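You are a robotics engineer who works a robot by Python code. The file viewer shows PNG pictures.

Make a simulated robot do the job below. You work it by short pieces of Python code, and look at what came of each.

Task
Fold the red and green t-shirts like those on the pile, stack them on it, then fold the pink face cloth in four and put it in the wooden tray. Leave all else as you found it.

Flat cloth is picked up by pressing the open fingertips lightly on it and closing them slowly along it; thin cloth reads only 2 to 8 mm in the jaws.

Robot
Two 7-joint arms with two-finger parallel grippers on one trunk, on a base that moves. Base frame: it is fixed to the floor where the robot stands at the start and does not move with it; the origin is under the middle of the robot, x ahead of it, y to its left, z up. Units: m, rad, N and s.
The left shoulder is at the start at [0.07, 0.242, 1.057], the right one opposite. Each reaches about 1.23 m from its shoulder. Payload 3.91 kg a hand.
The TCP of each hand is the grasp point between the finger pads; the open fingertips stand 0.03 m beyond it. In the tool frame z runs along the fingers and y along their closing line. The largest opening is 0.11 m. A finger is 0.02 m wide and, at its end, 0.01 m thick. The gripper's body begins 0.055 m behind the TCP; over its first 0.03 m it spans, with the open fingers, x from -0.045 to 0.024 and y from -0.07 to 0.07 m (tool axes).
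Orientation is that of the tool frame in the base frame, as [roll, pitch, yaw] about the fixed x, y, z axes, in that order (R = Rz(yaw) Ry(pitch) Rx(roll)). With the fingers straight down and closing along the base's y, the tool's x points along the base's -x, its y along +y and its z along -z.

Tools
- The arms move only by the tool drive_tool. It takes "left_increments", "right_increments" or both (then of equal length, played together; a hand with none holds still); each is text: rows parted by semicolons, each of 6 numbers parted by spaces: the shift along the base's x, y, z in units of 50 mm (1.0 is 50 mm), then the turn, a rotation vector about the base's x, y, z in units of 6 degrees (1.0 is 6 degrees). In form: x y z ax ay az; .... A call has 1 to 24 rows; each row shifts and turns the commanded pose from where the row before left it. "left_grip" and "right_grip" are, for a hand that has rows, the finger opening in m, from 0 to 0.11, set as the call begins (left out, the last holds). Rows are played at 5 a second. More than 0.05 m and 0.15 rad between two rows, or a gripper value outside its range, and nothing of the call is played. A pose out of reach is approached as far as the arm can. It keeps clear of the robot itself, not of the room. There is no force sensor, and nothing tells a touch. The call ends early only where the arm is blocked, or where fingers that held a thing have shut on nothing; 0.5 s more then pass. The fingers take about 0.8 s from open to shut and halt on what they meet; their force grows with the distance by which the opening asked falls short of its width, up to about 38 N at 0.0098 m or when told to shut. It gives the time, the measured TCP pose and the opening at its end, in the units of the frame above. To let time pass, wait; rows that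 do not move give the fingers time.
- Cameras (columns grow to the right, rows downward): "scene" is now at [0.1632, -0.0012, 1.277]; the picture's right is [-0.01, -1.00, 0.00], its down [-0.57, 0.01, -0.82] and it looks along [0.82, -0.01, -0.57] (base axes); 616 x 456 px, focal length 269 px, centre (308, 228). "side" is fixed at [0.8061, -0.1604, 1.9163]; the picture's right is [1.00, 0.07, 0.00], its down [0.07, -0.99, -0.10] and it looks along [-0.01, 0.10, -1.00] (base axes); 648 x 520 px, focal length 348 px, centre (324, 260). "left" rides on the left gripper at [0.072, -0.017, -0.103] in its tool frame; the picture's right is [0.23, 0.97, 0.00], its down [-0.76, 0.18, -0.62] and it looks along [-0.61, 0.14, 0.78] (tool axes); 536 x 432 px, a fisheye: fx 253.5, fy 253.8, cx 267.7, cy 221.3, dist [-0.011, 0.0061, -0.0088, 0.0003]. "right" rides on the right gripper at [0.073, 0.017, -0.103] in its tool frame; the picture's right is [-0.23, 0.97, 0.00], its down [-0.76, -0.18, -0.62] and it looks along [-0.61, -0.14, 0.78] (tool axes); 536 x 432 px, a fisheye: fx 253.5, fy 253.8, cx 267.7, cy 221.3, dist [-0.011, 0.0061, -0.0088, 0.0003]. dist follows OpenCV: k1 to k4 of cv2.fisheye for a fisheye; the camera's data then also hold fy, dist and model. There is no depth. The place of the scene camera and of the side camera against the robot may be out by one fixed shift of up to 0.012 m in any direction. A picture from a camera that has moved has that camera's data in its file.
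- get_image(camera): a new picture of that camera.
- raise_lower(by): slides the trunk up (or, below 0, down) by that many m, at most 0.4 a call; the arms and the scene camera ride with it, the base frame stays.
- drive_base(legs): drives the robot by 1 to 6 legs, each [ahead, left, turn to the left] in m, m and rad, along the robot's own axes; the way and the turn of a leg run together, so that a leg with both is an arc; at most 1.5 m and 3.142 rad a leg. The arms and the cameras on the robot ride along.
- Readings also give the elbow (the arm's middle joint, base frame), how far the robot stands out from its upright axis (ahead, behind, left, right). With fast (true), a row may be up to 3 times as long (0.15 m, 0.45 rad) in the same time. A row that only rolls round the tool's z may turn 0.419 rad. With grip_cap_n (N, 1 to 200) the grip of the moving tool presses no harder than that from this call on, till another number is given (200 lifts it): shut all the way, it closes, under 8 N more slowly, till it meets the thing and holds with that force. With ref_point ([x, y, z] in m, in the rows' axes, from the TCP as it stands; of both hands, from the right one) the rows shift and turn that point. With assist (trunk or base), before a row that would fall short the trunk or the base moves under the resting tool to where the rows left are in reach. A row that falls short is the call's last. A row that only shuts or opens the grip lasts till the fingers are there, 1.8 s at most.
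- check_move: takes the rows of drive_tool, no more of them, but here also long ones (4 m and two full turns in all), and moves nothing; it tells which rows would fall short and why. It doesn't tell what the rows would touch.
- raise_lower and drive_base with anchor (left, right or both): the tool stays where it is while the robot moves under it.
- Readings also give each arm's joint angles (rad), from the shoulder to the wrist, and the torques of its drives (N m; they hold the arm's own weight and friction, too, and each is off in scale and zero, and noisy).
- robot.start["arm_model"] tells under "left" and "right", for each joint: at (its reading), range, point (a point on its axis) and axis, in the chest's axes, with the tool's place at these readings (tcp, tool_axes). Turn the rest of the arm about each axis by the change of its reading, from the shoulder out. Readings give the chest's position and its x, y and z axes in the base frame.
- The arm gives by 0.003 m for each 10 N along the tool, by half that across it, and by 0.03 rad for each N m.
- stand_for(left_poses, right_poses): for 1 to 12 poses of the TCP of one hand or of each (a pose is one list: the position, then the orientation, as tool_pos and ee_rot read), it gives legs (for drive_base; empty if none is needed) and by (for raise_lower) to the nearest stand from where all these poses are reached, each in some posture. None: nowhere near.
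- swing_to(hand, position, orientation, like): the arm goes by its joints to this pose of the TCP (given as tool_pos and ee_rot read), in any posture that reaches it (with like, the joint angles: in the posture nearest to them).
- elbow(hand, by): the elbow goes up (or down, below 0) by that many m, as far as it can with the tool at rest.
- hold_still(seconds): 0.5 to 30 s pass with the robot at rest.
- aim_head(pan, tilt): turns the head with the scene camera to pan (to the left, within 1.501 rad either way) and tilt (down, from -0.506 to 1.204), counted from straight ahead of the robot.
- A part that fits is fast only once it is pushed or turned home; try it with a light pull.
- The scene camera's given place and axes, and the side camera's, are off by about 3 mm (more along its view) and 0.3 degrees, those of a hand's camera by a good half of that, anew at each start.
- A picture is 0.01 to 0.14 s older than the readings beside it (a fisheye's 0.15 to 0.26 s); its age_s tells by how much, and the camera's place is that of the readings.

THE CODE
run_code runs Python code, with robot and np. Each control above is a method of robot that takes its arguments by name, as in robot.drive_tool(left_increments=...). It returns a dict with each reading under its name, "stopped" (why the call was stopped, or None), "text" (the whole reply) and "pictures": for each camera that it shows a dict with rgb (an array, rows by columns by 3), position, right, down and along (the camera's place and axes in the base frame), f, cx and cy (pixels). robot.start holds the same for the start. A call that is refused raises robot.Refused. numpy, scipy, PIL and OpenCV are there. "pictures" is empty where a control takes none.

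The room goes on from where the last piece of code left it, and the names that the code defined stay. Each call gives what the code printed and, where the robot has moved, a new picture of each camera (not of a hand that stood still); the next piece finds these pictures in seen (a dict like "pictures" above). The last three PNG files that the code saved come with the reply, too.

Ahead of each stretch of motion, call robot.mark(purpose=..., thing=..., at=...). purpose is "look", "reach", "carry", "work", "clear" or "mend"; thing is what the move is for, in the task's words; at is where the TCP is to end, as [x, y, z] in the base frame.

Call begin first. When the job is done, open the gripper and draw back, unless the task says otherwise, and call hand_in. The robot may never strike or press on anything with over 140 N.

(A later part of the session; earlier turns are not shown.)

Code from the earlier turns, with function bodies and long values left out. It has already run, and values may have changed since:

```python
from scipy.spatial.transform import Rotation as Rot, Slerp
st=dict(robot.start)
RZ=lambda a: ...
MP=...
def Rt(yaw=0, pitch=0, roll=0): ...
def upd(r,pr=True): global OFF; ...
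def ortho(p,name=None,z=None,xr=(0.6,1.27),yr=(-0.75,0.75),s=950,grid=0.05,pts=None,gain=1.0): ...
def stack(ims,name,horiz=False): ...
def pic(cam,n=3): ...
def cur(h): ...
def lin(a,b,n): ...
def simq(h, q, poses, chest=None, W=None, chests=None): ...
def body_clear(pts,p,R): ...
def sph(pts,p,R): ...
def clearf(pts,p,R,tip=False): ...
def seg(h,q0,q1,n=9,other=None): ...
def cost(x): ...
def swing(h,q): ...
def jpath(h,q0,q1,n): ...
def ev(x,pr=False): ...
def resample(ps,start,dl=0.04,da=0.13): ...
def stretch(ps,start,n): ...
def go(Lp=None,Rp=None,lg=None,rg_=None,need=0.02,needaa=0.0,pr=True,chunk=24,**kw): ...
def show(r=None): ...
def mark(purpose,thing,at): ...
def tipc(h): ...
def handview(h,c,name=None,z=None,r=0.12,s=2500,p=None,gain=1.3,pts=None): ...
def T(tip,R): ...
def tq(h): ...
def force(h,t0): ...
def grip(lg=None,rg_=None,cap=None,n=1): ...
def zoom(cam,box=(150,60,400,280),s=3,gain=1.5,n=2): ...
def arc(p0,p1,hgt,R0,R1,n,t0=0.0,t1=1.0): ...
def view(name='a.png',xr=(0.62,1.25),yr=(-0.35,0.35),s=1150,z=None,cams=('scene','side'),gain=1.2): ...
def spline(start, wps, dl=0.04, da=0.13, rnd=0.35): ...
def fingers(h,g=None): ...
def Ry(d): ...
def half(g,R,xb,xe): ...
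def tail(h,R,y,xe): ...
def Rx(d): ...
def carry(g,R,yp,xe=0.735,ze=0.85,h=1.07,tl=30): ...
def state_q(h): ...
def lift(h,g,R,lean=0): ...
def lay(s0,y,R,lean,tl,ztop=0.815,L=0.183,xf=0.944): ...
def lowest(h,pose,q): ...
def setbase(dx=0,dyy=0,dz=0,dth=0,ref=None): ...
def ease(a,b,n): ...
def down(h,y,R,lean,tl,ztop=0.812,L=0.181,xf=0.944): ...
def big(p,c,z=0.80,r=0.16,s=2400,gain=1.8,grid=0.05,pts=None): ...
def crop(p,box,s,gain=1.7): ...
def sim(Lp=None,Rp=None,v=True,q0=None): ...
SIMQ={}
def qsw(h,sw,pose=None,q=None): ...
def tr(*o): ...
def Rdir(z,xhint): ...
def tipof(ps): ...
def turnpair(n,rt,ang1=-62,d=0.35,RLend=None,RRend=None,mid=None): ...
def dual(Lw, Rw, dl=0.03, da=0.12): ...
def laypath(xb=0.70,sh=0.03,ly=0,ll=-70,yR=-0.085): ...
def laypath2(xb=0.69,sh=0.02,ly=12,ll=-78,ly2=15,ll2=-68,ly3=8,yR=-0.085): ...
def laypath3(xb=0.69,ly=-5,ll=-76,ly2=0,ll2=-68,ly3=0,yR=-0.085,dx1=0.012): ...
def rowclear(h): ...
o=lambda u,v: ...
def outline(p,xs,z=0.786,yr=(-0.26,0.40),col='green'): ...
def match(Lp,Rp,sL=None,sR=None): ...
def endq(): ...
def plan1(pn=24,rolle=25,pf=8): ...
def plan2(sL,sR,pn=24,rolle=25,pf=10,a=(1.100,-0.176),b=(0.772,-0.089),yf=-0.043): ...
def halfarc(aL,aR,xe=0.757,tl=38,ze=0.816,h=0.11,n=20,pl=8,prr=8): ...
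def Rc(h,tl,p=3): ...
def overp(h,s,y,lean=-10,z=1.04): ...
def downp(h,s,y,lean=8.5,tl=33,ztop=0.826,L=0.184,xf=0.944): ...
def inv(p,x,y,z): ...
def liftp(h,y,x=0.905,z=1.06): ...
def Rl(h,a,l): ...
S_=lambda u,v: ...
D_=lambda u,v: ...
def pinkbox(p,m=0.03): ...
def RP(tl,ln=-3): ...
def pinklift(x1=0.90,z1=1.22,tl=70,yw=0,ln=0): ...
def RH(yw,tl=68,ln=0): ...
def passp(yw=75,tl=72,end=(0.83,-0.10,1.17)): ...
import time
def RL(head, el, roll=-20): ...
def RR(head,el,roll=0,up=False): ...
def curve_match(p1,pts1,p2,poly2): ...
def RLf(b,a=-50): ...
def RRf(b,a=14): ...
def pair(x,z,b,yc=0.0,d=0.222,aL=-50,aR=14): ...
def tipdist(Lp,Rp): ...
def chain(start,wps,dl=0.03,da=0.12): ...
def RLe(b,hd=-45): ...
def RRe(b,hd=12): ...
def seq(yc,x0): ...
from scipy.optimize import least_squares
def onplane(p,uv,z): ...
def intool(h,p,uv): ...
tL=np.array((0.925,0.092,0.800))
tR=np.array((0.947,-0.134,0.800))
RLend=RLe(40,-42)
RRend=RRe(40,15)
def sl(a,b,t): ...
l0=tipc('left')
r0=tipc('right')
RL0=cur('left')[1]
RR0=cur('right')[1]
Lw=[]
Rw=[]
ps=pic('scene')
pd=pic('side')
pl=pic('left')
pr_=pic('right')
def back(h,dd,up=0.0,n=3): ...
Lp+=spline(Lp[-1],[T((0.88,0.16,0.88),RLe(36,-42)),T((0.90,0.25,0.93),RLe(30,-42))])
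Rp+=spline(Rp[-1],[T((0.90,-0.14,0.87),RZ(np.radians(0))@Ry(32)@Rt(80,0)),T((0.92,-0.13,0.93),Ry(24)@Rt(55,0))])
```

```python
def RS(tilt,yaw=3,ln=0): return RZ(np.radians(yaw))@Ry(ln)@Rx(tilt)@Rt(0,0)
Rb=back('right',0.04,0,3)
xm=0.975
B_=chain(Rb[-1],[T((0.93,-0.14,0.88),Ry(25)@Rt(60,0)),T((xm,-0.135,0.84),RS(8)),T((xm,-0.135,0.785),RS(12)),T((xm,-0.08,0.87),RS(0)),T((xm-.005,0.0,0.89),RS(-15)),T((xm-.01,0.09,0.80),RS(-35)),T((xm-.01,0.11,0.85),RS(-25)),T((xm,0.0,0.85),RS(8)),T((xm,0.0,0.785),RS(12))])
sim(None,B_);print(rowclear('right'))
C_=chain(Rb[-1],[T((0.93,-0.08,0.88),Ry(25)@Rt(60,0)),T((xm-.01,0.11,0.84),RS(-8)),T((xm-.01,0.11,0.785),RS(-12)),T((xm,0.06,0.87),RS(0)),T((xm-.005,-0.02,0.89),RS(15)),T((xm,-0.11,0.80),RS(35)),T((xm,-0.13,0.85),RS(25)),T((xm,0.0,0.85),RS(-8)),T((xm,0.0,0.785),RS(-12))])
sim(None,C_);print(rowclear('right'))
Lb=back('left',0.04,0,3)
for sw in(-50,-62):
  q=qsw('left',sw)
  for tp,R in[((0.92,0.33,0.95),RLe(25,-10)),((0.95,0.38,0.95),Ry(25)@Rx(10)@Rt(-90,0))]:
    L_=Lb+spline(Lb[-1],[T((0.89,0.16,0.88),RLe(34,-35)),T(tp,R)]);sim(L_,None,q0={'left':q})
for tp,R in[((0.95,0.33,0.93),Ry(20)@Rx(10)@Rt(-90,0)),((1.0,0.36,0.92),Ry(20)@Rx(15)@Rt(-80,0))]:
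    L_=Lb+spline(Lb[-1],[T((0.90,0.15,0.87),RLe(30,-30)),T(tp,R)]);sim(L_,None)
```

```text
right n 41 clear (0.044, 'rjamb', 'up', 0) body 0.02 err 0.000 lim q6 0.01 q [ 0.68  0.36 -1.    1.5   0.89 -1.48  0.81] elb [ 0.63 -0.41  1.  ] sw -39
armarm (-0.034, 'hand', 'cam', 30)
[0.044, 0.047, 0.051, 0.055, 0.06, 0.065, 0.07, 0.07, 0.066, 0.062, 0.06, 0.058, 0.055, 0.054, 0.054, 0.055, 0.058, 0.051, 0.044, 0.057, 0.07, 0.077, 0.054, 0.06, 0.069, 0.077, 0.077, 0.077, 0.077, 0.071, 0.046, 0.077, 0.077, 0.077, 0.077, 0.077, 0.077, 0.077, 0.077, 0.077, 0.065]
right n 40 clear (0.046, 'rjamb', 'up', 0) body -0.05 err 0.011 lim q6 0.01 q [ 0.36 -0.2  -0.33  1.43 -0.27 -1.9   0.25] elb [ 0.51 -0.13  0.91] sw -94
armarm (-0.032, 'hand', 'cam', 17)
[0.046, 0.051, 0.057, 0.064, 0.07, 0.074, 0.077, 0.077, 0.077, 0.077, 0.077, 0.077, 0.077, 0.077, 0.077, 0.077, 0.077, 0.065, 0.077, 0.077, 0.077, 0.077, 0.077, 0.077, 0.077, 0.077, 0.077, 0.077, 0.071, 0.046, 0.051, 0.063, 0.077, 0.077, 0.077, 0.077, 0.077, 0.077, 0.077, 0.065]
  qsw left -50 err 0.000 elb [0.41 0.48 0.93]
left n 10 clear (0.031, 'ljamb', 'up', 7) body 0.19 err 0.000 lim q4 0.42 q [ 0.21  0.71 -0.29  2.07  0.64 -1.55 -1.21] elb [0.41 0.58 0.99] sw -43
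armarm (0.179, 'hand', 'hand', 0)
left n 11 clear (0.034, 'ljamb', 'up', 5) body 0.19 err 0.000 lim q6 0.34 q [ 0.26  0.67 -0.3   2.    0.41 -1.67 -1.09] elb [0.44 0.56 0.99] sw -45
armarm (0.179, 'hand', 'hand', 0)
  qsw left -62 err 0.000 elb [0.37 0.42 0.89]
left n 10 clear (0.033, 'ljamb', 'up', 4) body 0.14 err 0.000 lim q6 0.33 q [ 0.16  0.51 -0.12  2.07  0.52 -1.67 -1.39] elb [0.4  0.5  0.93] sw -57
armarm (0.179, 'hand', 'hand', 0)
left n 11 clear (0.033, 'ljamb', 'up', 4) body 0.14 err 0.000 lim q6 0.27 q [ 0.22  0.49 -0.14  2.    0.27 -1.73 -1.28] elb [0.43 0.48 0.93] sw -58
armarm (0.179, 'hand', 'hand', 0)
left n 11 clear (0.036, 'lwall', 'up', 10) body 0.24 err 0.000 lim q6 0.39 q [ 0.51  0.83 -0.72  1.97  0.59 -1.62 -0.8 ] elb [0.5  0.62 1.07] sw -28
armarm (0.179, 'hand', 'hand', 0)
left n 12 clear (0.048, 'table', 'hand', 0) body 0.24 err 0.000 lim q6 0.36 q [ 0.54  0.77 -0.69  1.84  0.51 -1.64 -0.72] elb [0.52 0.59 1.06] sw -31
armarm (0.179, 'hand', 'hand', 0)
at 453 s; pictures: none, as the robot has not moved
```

```python
def lims(h):
    rgm=MP[h][5];return [round(float(np.minimum(k[0]-rgm[:,0],rgm[:,1]-k[0]).min()),2) for k in SIMQ[h]]
Lr=Lb+spline(Lb[-1],[T((0.90,0.15,0.87),RLe(30,-30)),T((1.0,0.38,0.92),Ry(20)@Rx(15)@Rt(-80,0))]);sim(Lr,None);qL=SIMQ['left'][-1][0]
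Ra=Rb+spline(Rb[-1],[T((0.93,-0.15,0.875),Ry(28)@Rx(5)@Rt(60,0)),T((xm-0.005,-0.145,0.84),RS(8,3,8))])
sim(None,Ra);print(lims('right'));qR=SIMQ['right'][-1][0]
for sw in(-55,-40,-28):
    q=qsw('right',sw,Ra[-1],qR)
    B_=chain(Ra[-1],[T((xm,-0.135,0.785),RS(12,3,3)),T((xm,-0.08,0.87),RS(3,3,10)),T((xm-.005,0.0,0.89),RS(-8,3,12)),T((xm-.01,0.09,0.80),RS(-22,3,8)),T((xm-.01,0.11,0.85),RS(-15,3,10)),T((xm,0.0,0.85),RS(8,3,10)),T((xm,0.0,0.785),RS(12,3,3))])
    sim([Lr[-1]],B_,q0={'left':qL,'right':q});print(lims('right'))
    q2=SIMQ['right'][-1][0]
    for nm,W in[('side',[T((xm,0.0,0.95),RS(10,3,18)),T((1.07,-0.3,0.99),RS(10,0,25)),T((1.10,-0.38,0.92),RS(10,0,20)),T((1.10,-0.48,0.81),RS(25,0,10))]),
                ('near',[T((xm,0.0,0.95),RS(10,3,18)),T((1.10,-0.3,0.99),Ry(28)@Rt(-60,0)),T((1.16,-0.43,0.92),Ry(25)@Rt(-90,0)),T((1.06,-0.43,0.81),Ry(30)@Rt(-90,0))])]:
        print(nm);sim([Lr[-1]],chain(B_[-1],W),q0={'left':qL,'right':q2})
```

```text
left n 12 clear (0.048, 'table', 'hand', 0) body 0.24 err 0.000 lim q6 0.39 q [ 0.53  0.8  -0.68  1.83  0.52 -1.62 -0.73] elb [0.51 0.61 1.07] sw -30
armarm (0.179, 'hand', 'hand', 0)
right n 18 clear (0.041, 'rjamb', 'up', 2) body 0.06 err 0.000 lim q6 0.16 q [ 0.29  0.05 -0.18  1.73  0.23 -1.85  0.19] elb [ 0.48 -0.27  0.89] sw -84
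armarm (0.157, 'hand', 'hand', 13)
[0.59, 0.56, 0.53, 0.52, 0.52, 0.51, 0.52, 0.52, 0.49, 0.44, 0.39, 0.35, 0.31, 0.27, 0.24, 0.21, 0.18, 0.16]
  qsw right -55 err 0.000 elb [ 0.52 -0.44  0.94]
left n 24 clear (0.049, 'lwall', 'up', 0) body 0.27 err 0.000 lim q6 0.39 q [ 0.53  0.8  -0.68  1.83  0.52 -1.62 -0.73] elb [0.51 0.61 1.07] sw -30
right n 24 clear (0.036, 'pile', 'fa', 1) body 0.06 err 0.000 lim q6 0.08 q [ 0.47  0.19 -0.65  1.53  0.58 -1.64  0.6 ] elb [ 0.56 -0.33  0.93] sw -62
armarm (0.065, 'fa', 'fa', 15)
[0.35, 0.37, 0.34, 0.31, 0.28, 0.24, 0.2, 0.16, 0.11, 0.1, 0.09, 0.09, 0.08, 0.08, 0.08, 0.08, 0.13, 0.18, 0.22, 0.27, 0.32, 0.34, 0.35, 0.37]
side
left n 27 clear (0.049, 'lwall', 'up', 0) body 0.27 err 0.000 lim q6 0.39 q [ 0.53  0.8  -0.68  1.83  0.52 -1.62 -0.73] elb [0.51 0.61 1.07] sw -30
right n 27 clear (0.021, 'tray', 'hand', 26) body 0.10 err 0.000 lim q6 0.27 q [ 0.55  0.57 -0.26  1.12  1.06 -1.47 -0.09] elb [ 0.56 -0.53  1.02] sw -50
armarm (0.218, 'fa', 'hand', 5)
near
left n 29 clear (0.049, 'lwall', 'up', 0) body 0.27 err 0.000 lim q6 0.39 q [ 0.53  0.8  -0.68  1.83  0.52 -1.62 -0.73] elb [0.51 0.61 1.07] sw -30
right n 29 clear (-0.023, 'pile', 'hand', 28) body 0.10 err 0.000 lim q6 0.27 q [ 0.26  0.25  0.08  1.59  0.27 -1.35  1.5 ] elb [ 0.46 -0.39  0.9 ] sw -75
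armarm (0.218, 'fa', 'hand', 5)
  qsw right -40 err 0.000 elb [ 0.56 -0.51  1.  ]
left n 24 clear (0.049, 'lwall', 'up', 0) body 0.27 err 0.000 lim q6 0.39 q [ 0.53  0.8  -0.68  1.83  0.52 -1.62 -0.73] elb [0.51 0.61 1.07] sw -30
right n 24 clear (0.055, 'pile', 'fa', 23) body 0.10 err 0.000 lim q6 0.12 q [ 0.59  0.31 -0.86  1.53  0.76 -1.52  0.75] elb [ 0.6  -0.39  0.97] sw -47
armarm (0.065, 'fa', 'fa', 15)
[0.48, 0.51, 0.47, 0.44, 0.4, 0.36, 0.3, 0.24, 0.18, 0.17, 0.15, 0.14, 0.13, 0.12, 0.13, 0.13, 0.19, 0.24, 0.3, 0.36, 0.42, 0.44, 0.46, 0.48]
side
left n 27 clear (0.049, 'lwall', 'up', 0) body 0.27 err 0.000 lim q6 0.39 q [ 0.53  0.8  -0.68  1.83  0.52 -1.62 -0.73] elb [0.51 0.61 1.07] sw -30
right n 27 clear (0.021, 'tray', 'hand', 26) body 0.15 err 0.000 lim q6 0.38 q [ 0.62  0.7  -0.53  1.12  1.27 -1.34 -0.03] elb [ 0.56 -0.58  1.07] sw -35
armarm (0.218, 'fa', 'hand', 5)
near
left n 29 clear (0.049, 'lwall', 'up', 0) body 0.27 err 0.000 lim q6 0.39 q [ 0.53  0.8  -0.68  1.83  0.52 -1.62 -0.73] elb [0.51 0.61 1.07] sw -30
right n 29 clear (-0.023, 'pile', 'hand', 28) body 0.15 err 0.000 lim q6 0.38 q [ 0.27  0.49 -0.18  1.59  0.44 -1.26  1.75] elb [ 0.45 -0.5   0.94] sw -55
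armarm (0.218, 'fa', 'hand', 5)
  qsw right -28 err 0.000 elb [ 0.59 -0.55  1.06]
left n 24 clear (0.049, 'lwall', 'up', 0) body 0.27 err 0.000 lim q6 0.39 q [ 0.53  0.8  -0.68  1.83  0.52 -1.62 -0.73] elb [0.51 0.61 1.07] sw -30
right n 24 clear (0.057, 'pile', 'hand', 1) body 0.13 err 0.000 lim q6 0.18 q [ 0.71  0.39 -1.06  1.53  0.89 -1.41  0.85] elb [ 0.63 -0.43  1.02] sw -35
armarm (0.065, 'fa', 'fa', 15)
[0.61, 0.63, 0.6, 0.56, 0.51, 0.47, 0.4, 0.33, 0.27, 0.25, 0.23, 0.21, 0.19, 0.18, 0.19, 0.2, 0.26, 0.32, 0.39, 0.46, 0.53, 0.55, 0.57, 0.59]
side
left n 27 clear (0.049, 'lwall', 'up', 0) body 0.27 err 0.000 lim q6 0.39 q [ 0.53  0.8  -0.68  1.83  0.52 -1.62 -0.73] elb [0.51 0.61 1.07] sw -30
right n 27 clear (0.017, 'rwall', 'up', 18) body 0.18 err 0.000 lim q6 0.49 q [ 0.71  0.78 -0.78  1.12  1.45 -1.22 -0.  ] elb [ 0.57 -0.61  1.11] sw -22
armarm (0.218, 'fa', 'hand', 5)
near
left n 29 clear (0.049, 'lwall', 'up', 0) body 0.27 err 0.000 lim q6 0.39 q [ 0.53  0.8  -0.68  1.83  0.52 -1.62 -0.73] elb [0.51 0.61 1.07] sw -30
right n 29 clear (-0.023, 'pile', 'hand', 28) body 0.18 err 0.000 lim q6 0.49 q [ 0.36  0.7  -0.47  1.59  0.58 -1.14  1.97] elb [ 0.47 -0.58  1.01] sw -37
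armarm (0.218, 'fa', 'hand', 5)
at 453 s; pictures: none, as the robot has not moved
```

```python
mark('reach','pink face cloth',Ra[-1][0])
Lr2=Lb+stretch(Lr[3:],Lb[-1],len(Ra)-3)
go(Lr2,Ra,need=0.03)
r=upd(robot.elbow(hand='right',by=0.135),False);show(r)
ps=pic('scene');pd=pic('side');pr_=pic('right')
stack([ortho(ps,xr=(0.84,1.14),yr=(-0.2,0.2),s=2000,grid=0.02,z=0.789,gain=1.2),ortho(pd,xr=(0.84,1.14),yr=(-0.2,0.2),s=2000,grid=0.02,z=0.789,gain=1.2)],'b.png',True)
ortho(pr_,'a.png',xr=(0.86,1.08),yr=(-0.22,0.16),s=3500,grid=0.02,z=0.789,gain=1.3)
```

```text
t 456.8 base [0.2217, 0.0103, 0.064] chest 1.3922
left [0.9896 0.372  0.9464] ypr [-75. -11.  23.] gap 0.0136 elb [0.51 0.6  1.06] sw -30 (0.049, 'lwall', 'up') q [ 0.52  0.79 -0.68  1.84  0.5  -1.63 -0.72] tq [24.85, 29.34, 14.25, 10.91]
right [ 0.9663 -0.1495  0.87  ] ypr [3. 8. 8.] gap 0.0139 elb [ 0.47 -0.27  0.88] sw -84 (0.056, 'pile', 'fa') q [ 0.28  0.04 -0.17  1.74  0.22 -1.84  0.18] tq [32.24, -3.83, -0.76, 14.5]
armarm (0.345, 'sh', 'sh')
t 459.0 base [0.2217, 0.0103, 0.064] chest 1.3925
left [0.9898 0.372  0.9465] ypr [-75. -11.  23.] gap 0.0136 elb [0.51 0.6  1.06] sw -30 (0.049, 'lwall', 'up') q [ 0.52  0.79 -0.67  1.84  0.51 -1.62 -0.73] tq [25.27, 29.45, 14.96, 11.2]
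right [ 0.9666 -0.1498  0.8691] ypr [3. 8. 8.] gap 0.0139 elb [ 0.57 -0.52  1.01] sw -37 (0.072, 'rjamb', 'up') q [ 0.58  0.56 -0.83  1.74  0.8  -1.52  0.74] tq [37.96, 6.78, 11.97, 11.11]
armarm (0.345, 'sh', 'sh')
at 459 s; pictures: scene, right, left, side, b.png, a.png
```

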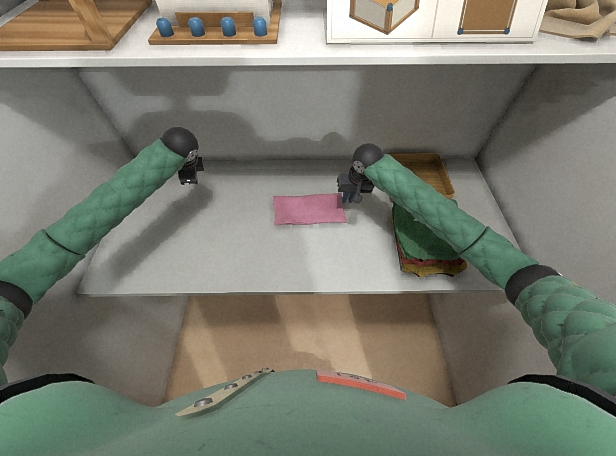

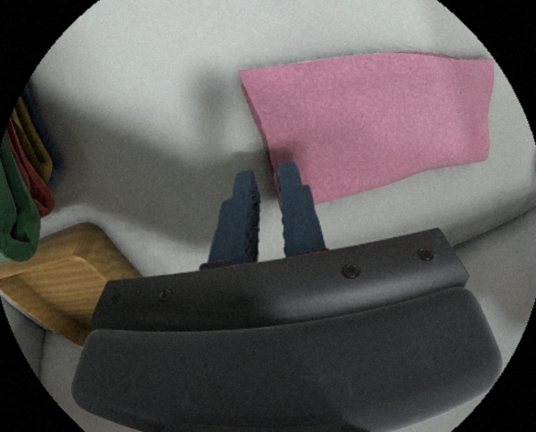

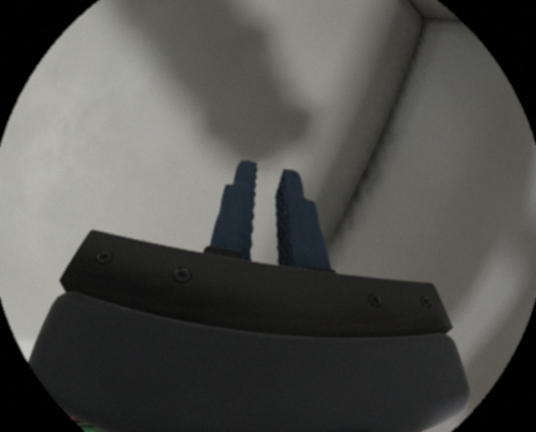

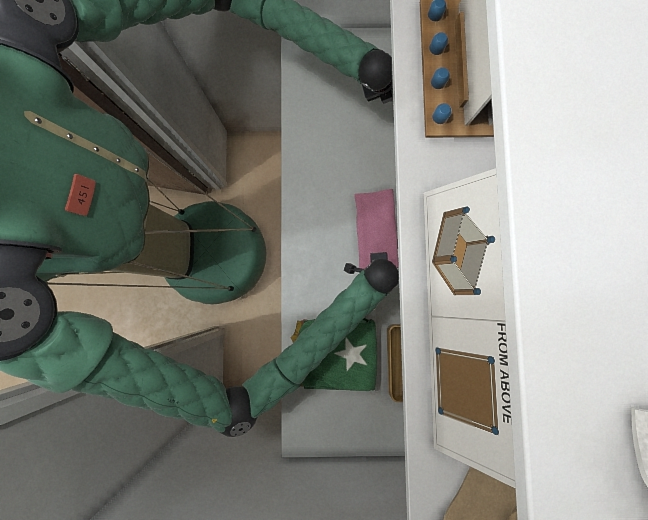

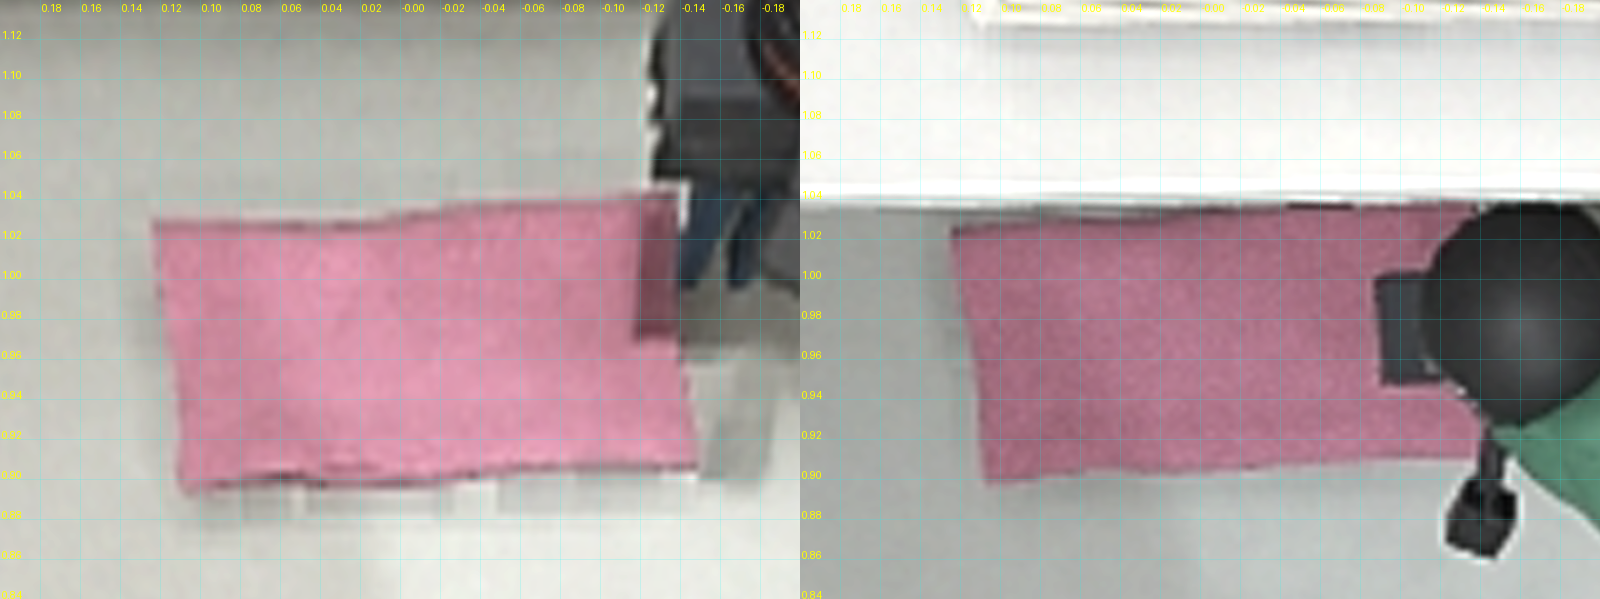

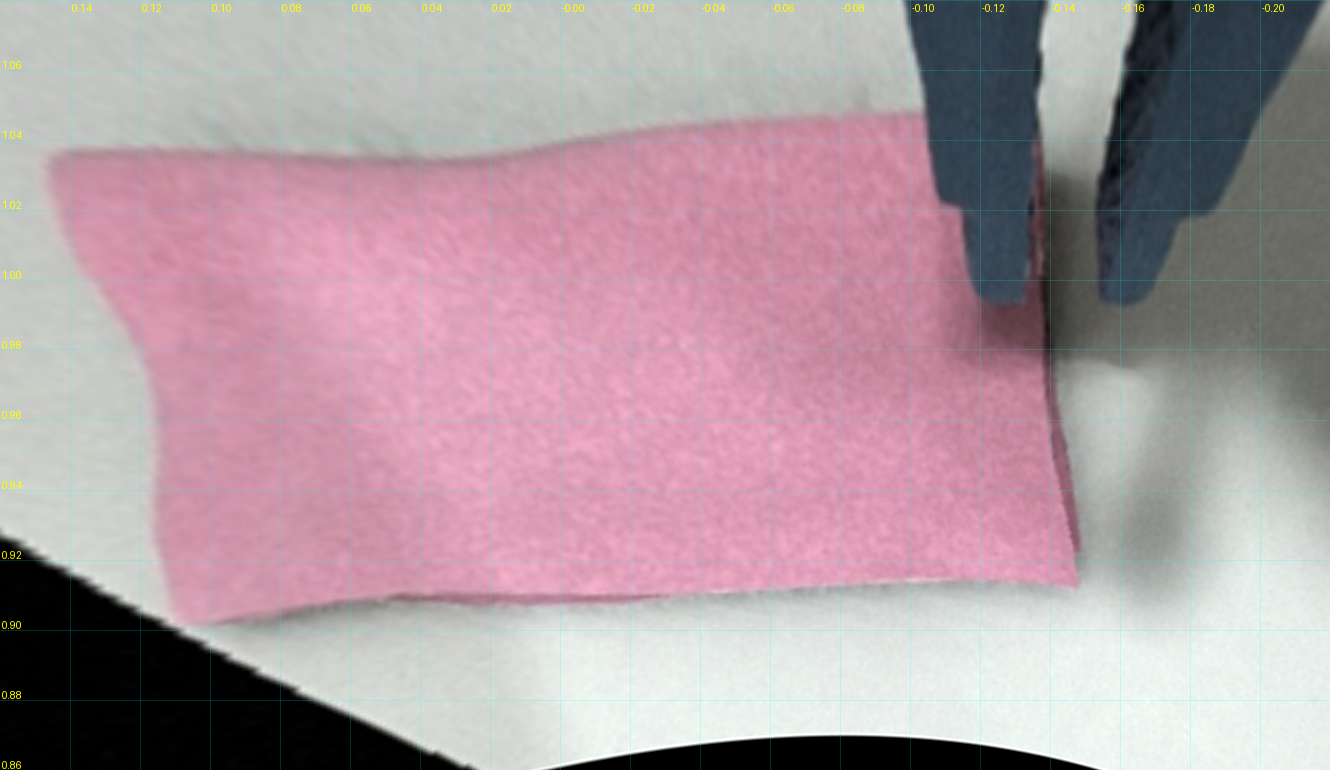

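```python
mark('reach','pink face cloth',T((0.969,-0.1245,0.7855),RS(8,4,1))[0])
W=spline(cur('right'),[T((0.969,-0.1245,0.81),RS(8,4,1)),T((0.969,-0.1245,0.797),RS(8,4,1))],dl=0.018)
go(None,W,rg_=0.04,pr=False);t0=tq('right')
go(None,lin(cur('right'),T((0.969,-0.1245,0.7853),RS(8,4,1)),3),pr=False)
print(tipc('right').round(4),force('right',t0),fingers('right'))
pr_=pic('right');pl=pic('left')
stack([crop(pr_,(150,90,390,270),5,1.6)],'a.png')
```

```text
[ 0.9692 -0.1245  0.7856] [-0.3 -0.7  1.1] [array([ 0.96740549, -0.0999057 ,  0.78917571]), array([ 0.97098692, -0.14906303,  0.78205037])]
at 461 s; pictures: scene, right, side, a.png
```

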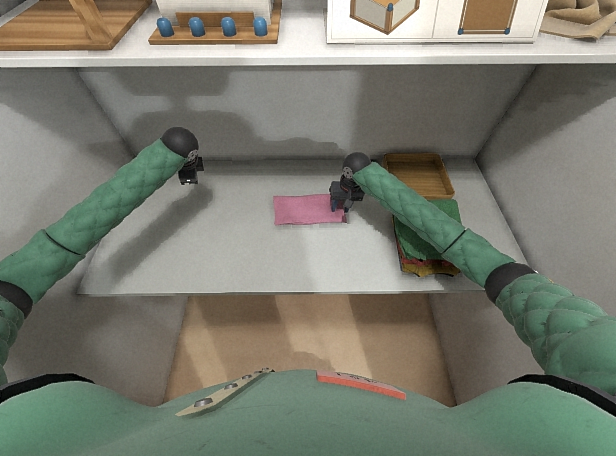

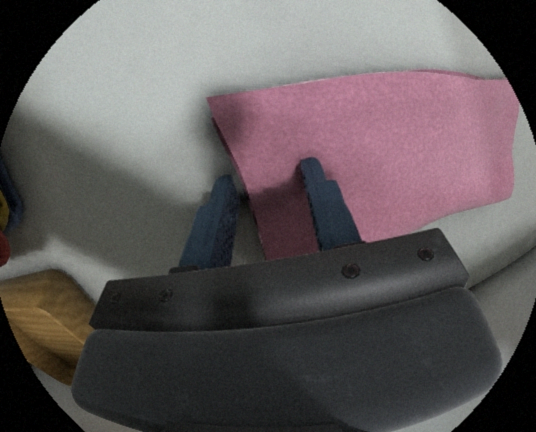

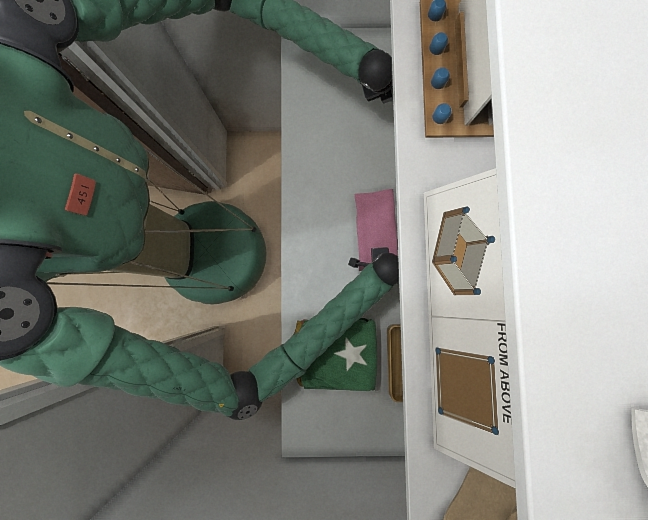

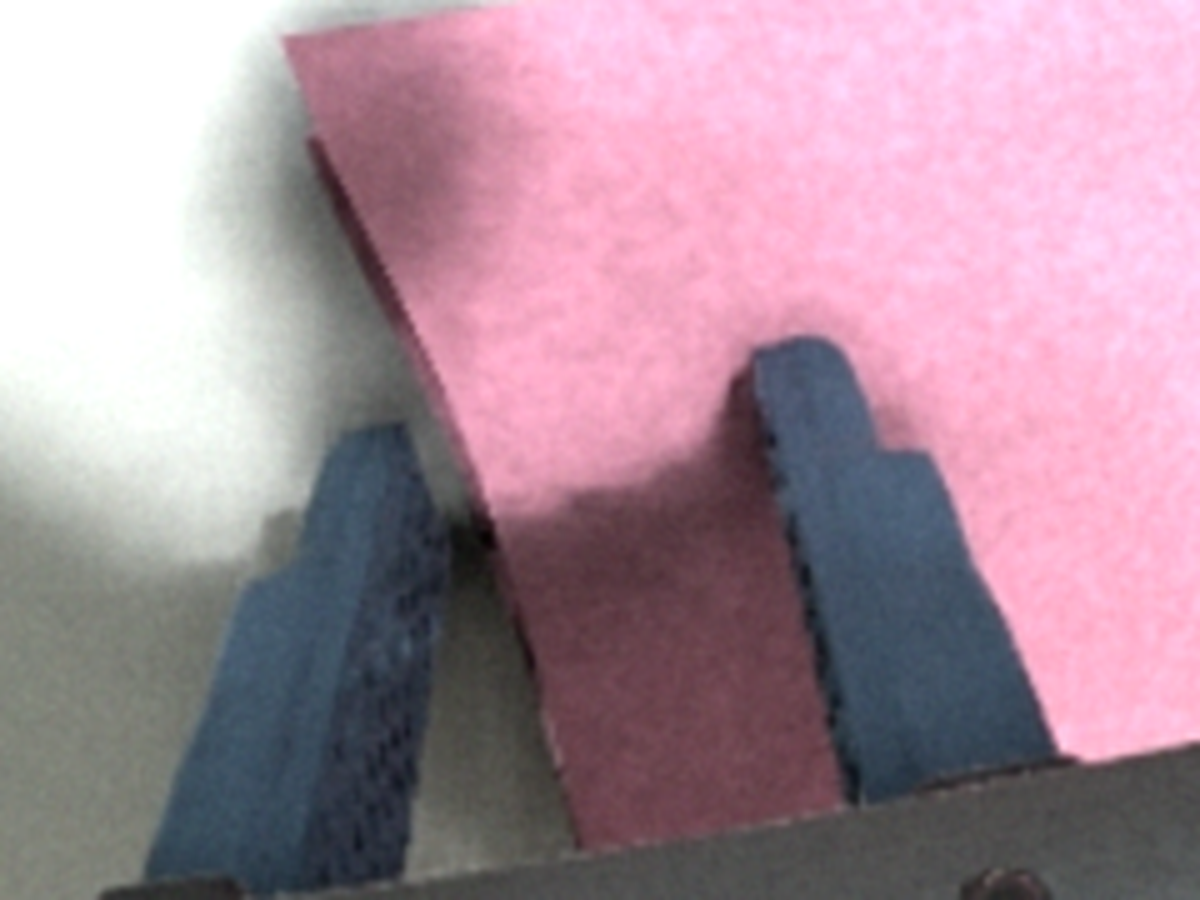

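```python
go(None,lin(cur('right'),T((0.969,-0.1235,0.7835),RS(8,4,1)),1),pr=False)
print(tipc('right').round(4),force('right',t0))
go(None,lin(cur('right'),T((0.969,-0.1185,0.7833),RS(11,4,1)),4),rg_=0.022,grip_cap_n=7,pr=False)
print(tipc('right').round(4),force('right',t0),fingers('right'),st['right_finger_gap'])
pr_=pic('right')
stack([crop(pr_,(150,90,390,270),5,1.6)],'a.png')
```

```text
[ 0.969  -0.1235  0.7844] [-1.7 -1.3  3.6]
[ 0.9692 -0.1184  0.7845] [-2.1 -2.4  6.7] [array([ 0.96804183, -0.10235772,  0.78756572]), array([ 0.9703311 , -0.1343778 ,  0.78133969])] 0.0227
at 463 s; pictures: scene, right, side, a.png
```

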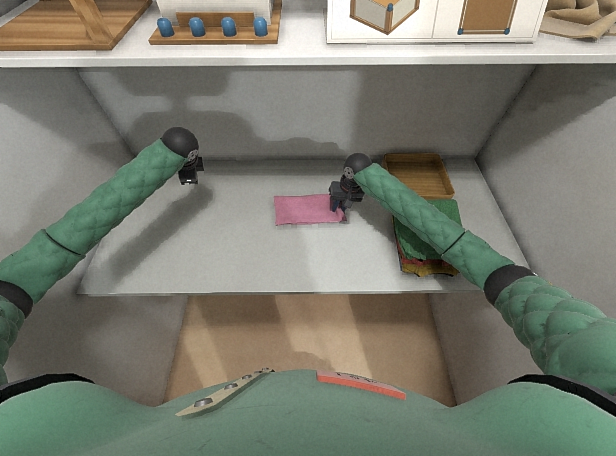

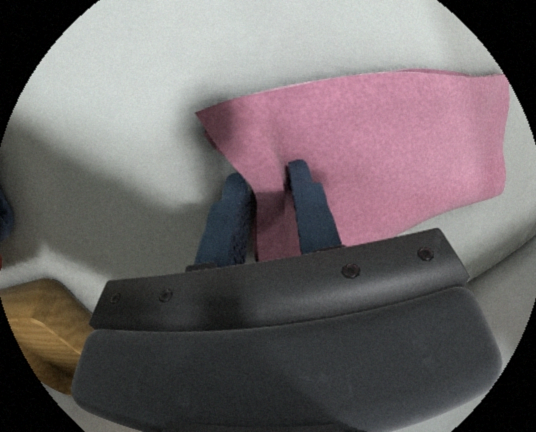

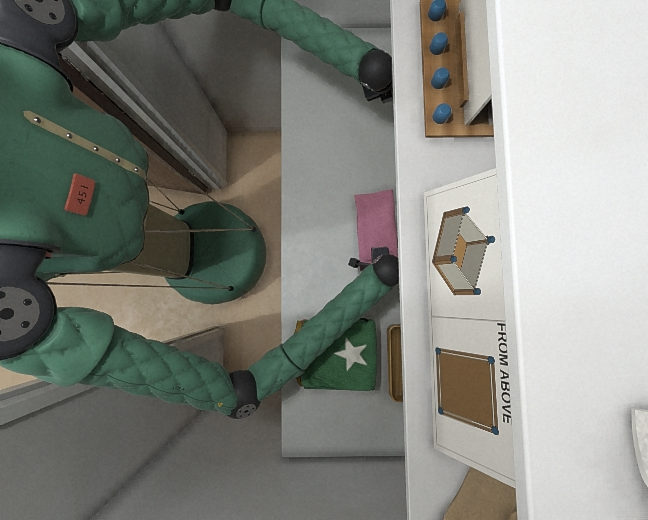

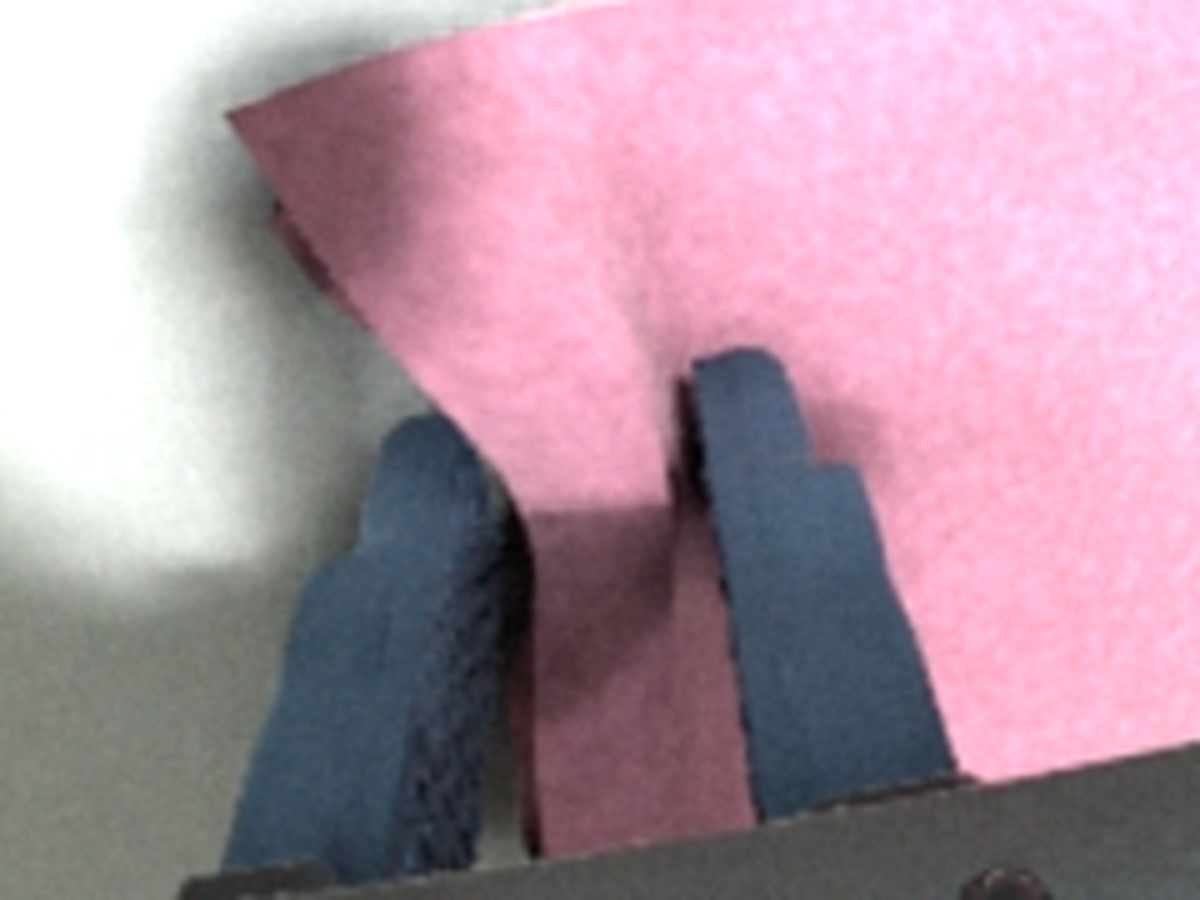

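```python
go(None,lin(cur('right'),T((0.969,-0.1145,0.7845),RS(13,4,1)),4),rg_=0.0,grip_cap_n=7,pr=False)
print(tipc('right').round(4),force('right',t0),st['right_finger_gap'])
grip(None,0.0,cap=28)
mark('work','pink face cloth',T((0.958,0.09,0.81),RS(-20,4,8))[0])
go(None,spline(cur('right'),[T((0.969,-0.112,0.805),RS(11,4,3)),T((0.968,-0.098,0.835),RS(8,4,6))],dl=0.015),pr=False)
print(tipc('right').round(4),st['right_finger_gap'])
pr_=pic('right');ps=pic('scene');pl=pic('left')
stack([crop(pr_,(120,40,440,280),3.2,1.5),crop(ps,(265,165,375,245),9,1.4)],'a.png',True)
```

```text
[ 0.9693 -0.1155  0.7843] [-0.3 -3.3  6.5] 0.0143
t 464.8 gaps 0.0136 0.0121 None
[ 0.968  -0.0987  0.8334] 0.0119
at 466 s; pictures: scene, right, side
```

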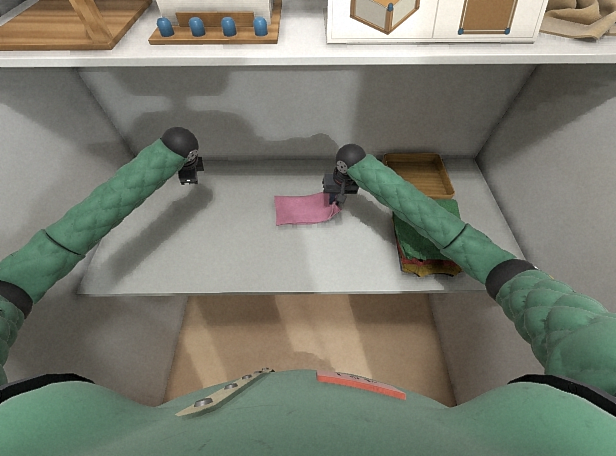

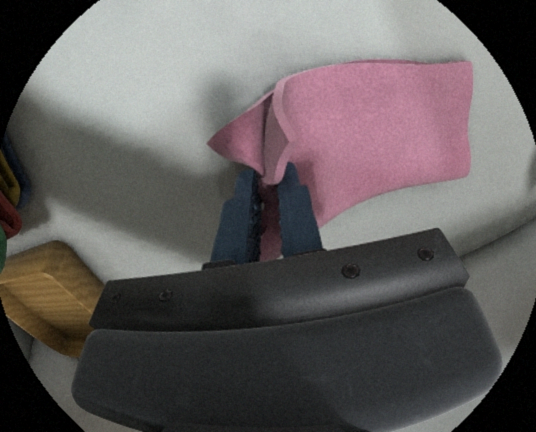

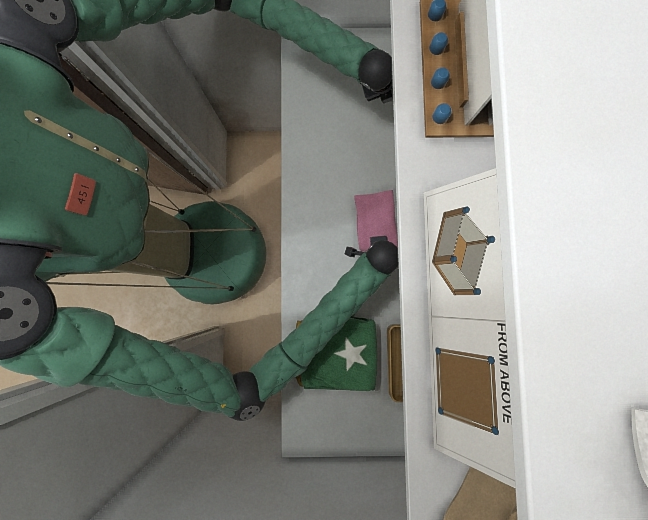

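View a.png

```text
The path a.png is not an absolute path, it should start with `/`. Maybe you meant /a.png?
```

```python
pr_=pic('right');ps=pic('scene');pl=pic('left')
stack([crop(pr_,(170,50,370,270),4.2,1.6),crop(ps,(265,165,375,245),8,1.4)],'b.png',True)
stack([ortho(ps,xr=(0.84,1.14),yr=(-0.2,0.2),s=2000,grid=0.02,z=0.789,gain=1.2),ortho(pr_,xr=(0.84,1.14),yr=(-0.2,0.2),s=2000,grid=0.02,z=0.789,gain=1.3)],'c.png',True)
```

```text
at 466 s; pictures: b.png, c.png
```

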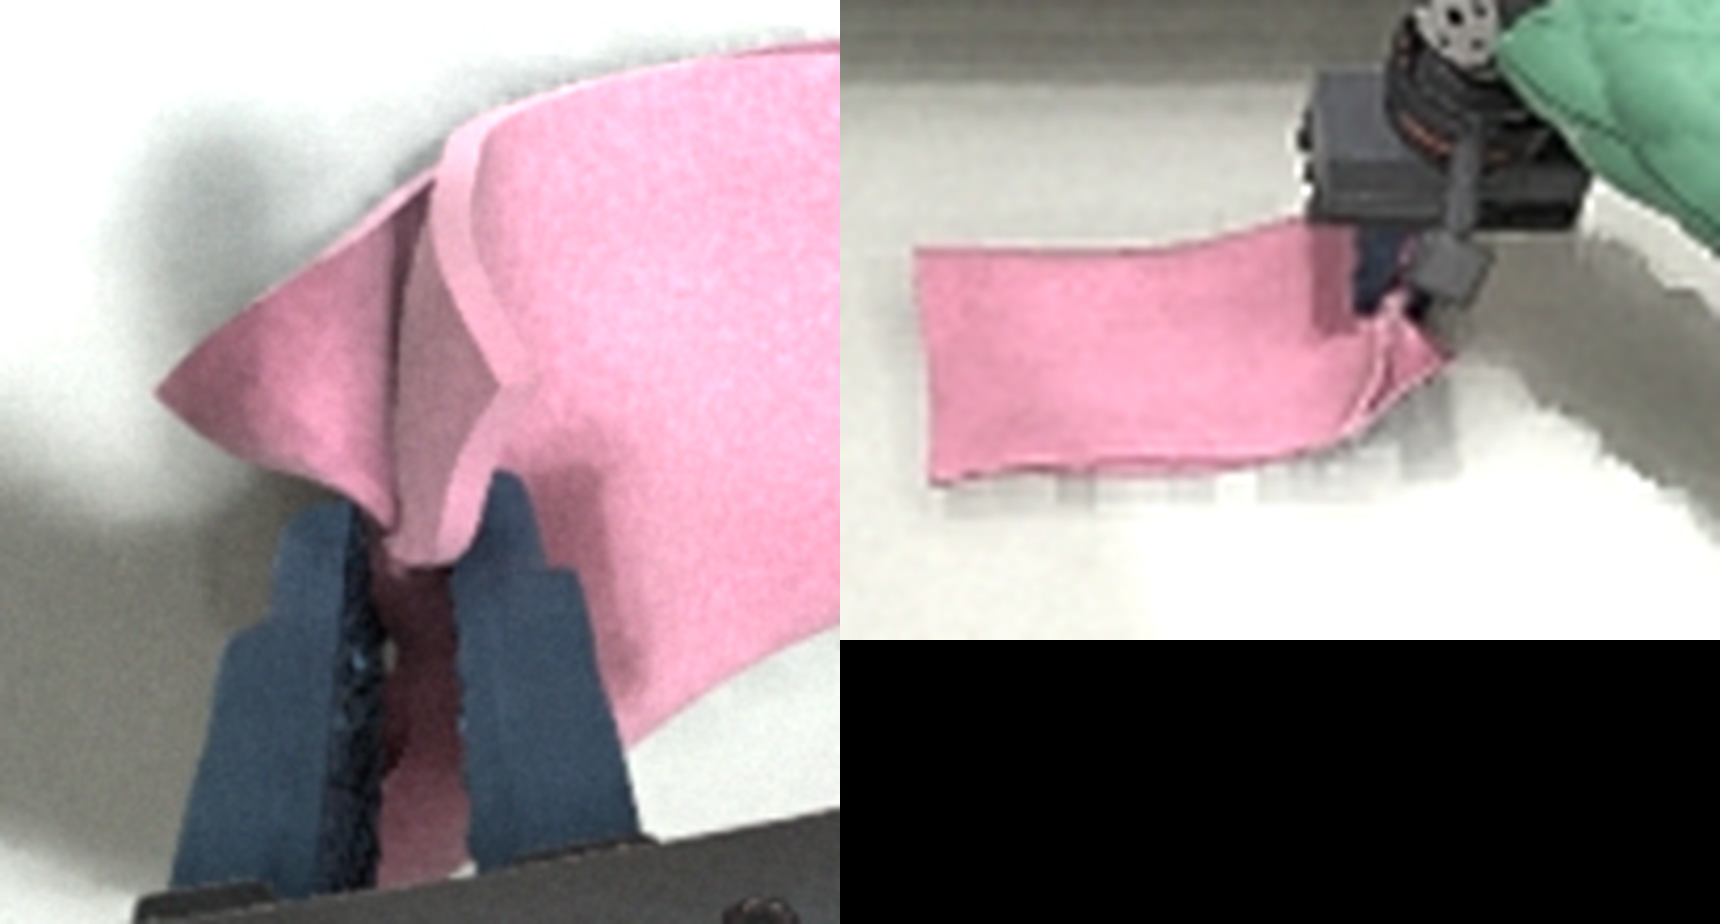

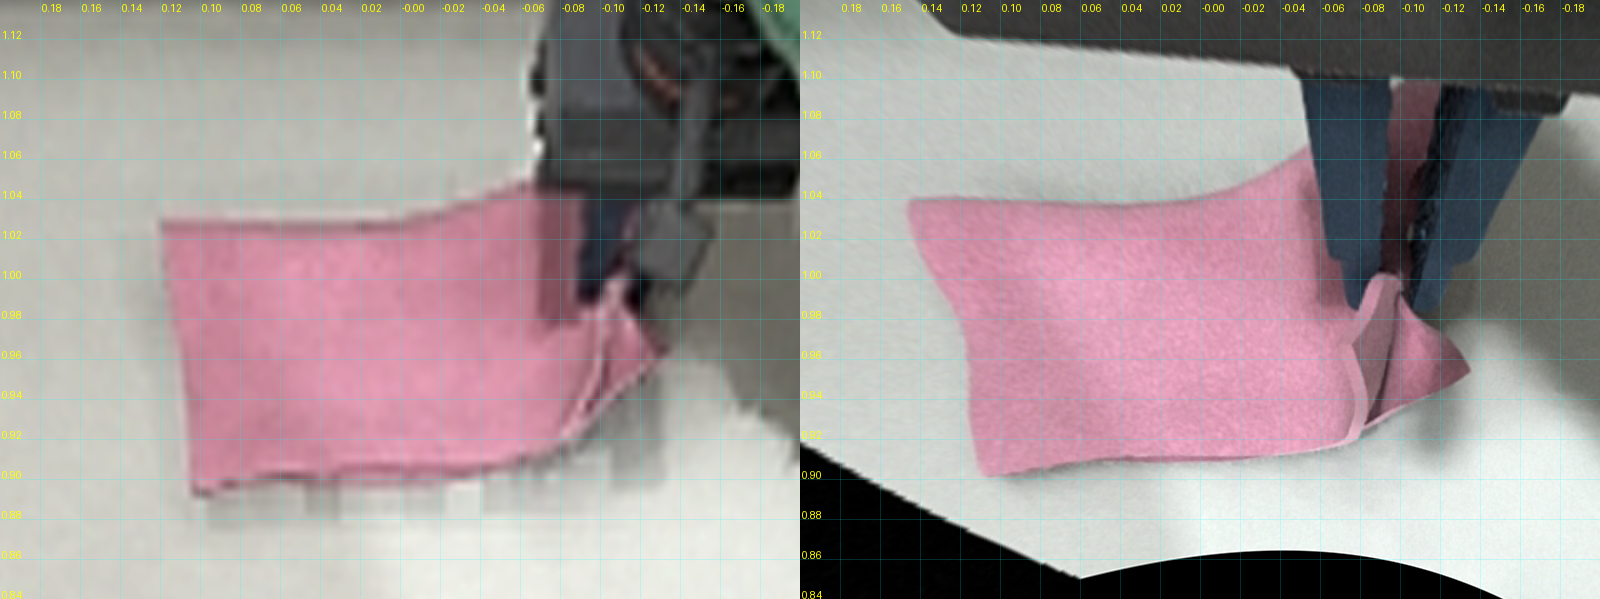

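```python
W=spline(cur('right'),[T((0.966,-0.06,0.868),RS(2,4,8)),T((0.964,-0.015,0.888),RS(-8,4,9)),T((0.961,0.035,0.878),RS(-17,4,9)),T((0.959,0.066,0.845),RS(-24,4,8))],dl=0.018)
sim(None,W);print(lims('right'))
go(None,W,need=0.03)
pr_=pic('right');ps=pic('scene');pd=pic('side')
stack([crop(pr_,(120,30,400,270),3.6,1.5),crop(ps,(255,165,345,245),9,1.4)],'b.png',True)
stack([ortho(ps,xr=(0.84,1.14),yr=(-0.1,0.2),s=2400,grid=0.02,z=0.789,gain=1.2),ortho(pr_,xr=(0.84,1.14),yr=(-0.1,0.2),s=2400,grid=0.02,z=0.789,gain=1.3)],'c.png',True)
```

```text
right n 12 clear (0.079, 'rjamb', 'sh', 11) body 0.13 err 0.000 lim q6 0.04 q [ 0.8   0.14 -1.19  1.47  0.45 -1.97  1.01] elb [ 0.69 -0.29  1.03] sw -39
armarm (0.08, 'fa', 'fa', 11)
[0.41, 0.37, 0.33, 0.29, 0.24, 0.19, 0.15, 0.12, 0.09, 0.07, 0.05, 0.04]
t 468.8 base [0.2217, 0.0103, 0.064] chest 1.3926
left [0.99   0.3723 0.9463] ypr [-75. -11.  23.] gap 0.0136 elb [0.51 0.6  1.06] sw -30 (0.047, 'lwall', 'up') q [ 0.52  0.79 -0.68  1.85  0.5  -1.63 -0.72] tq [25.66, 28.01, 13.97, 11.42]
right [0.9545 0.0779 0.8715] ypr [  4.   8. -24.] gap 0.0121 elb [ 0.68 -0.29  1.02] sw -39 (0.082, 'rjamb', 'sh') q [ 0.79  0.14 -1.19  1.48  0.43 -1.96  1.01] tq [43.14, -11.27, 11.38, 10.74]
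armarm (0.081, 'fa', 'fa')
at 469 s; pictures: scene, right, side, b.png, c.png
```

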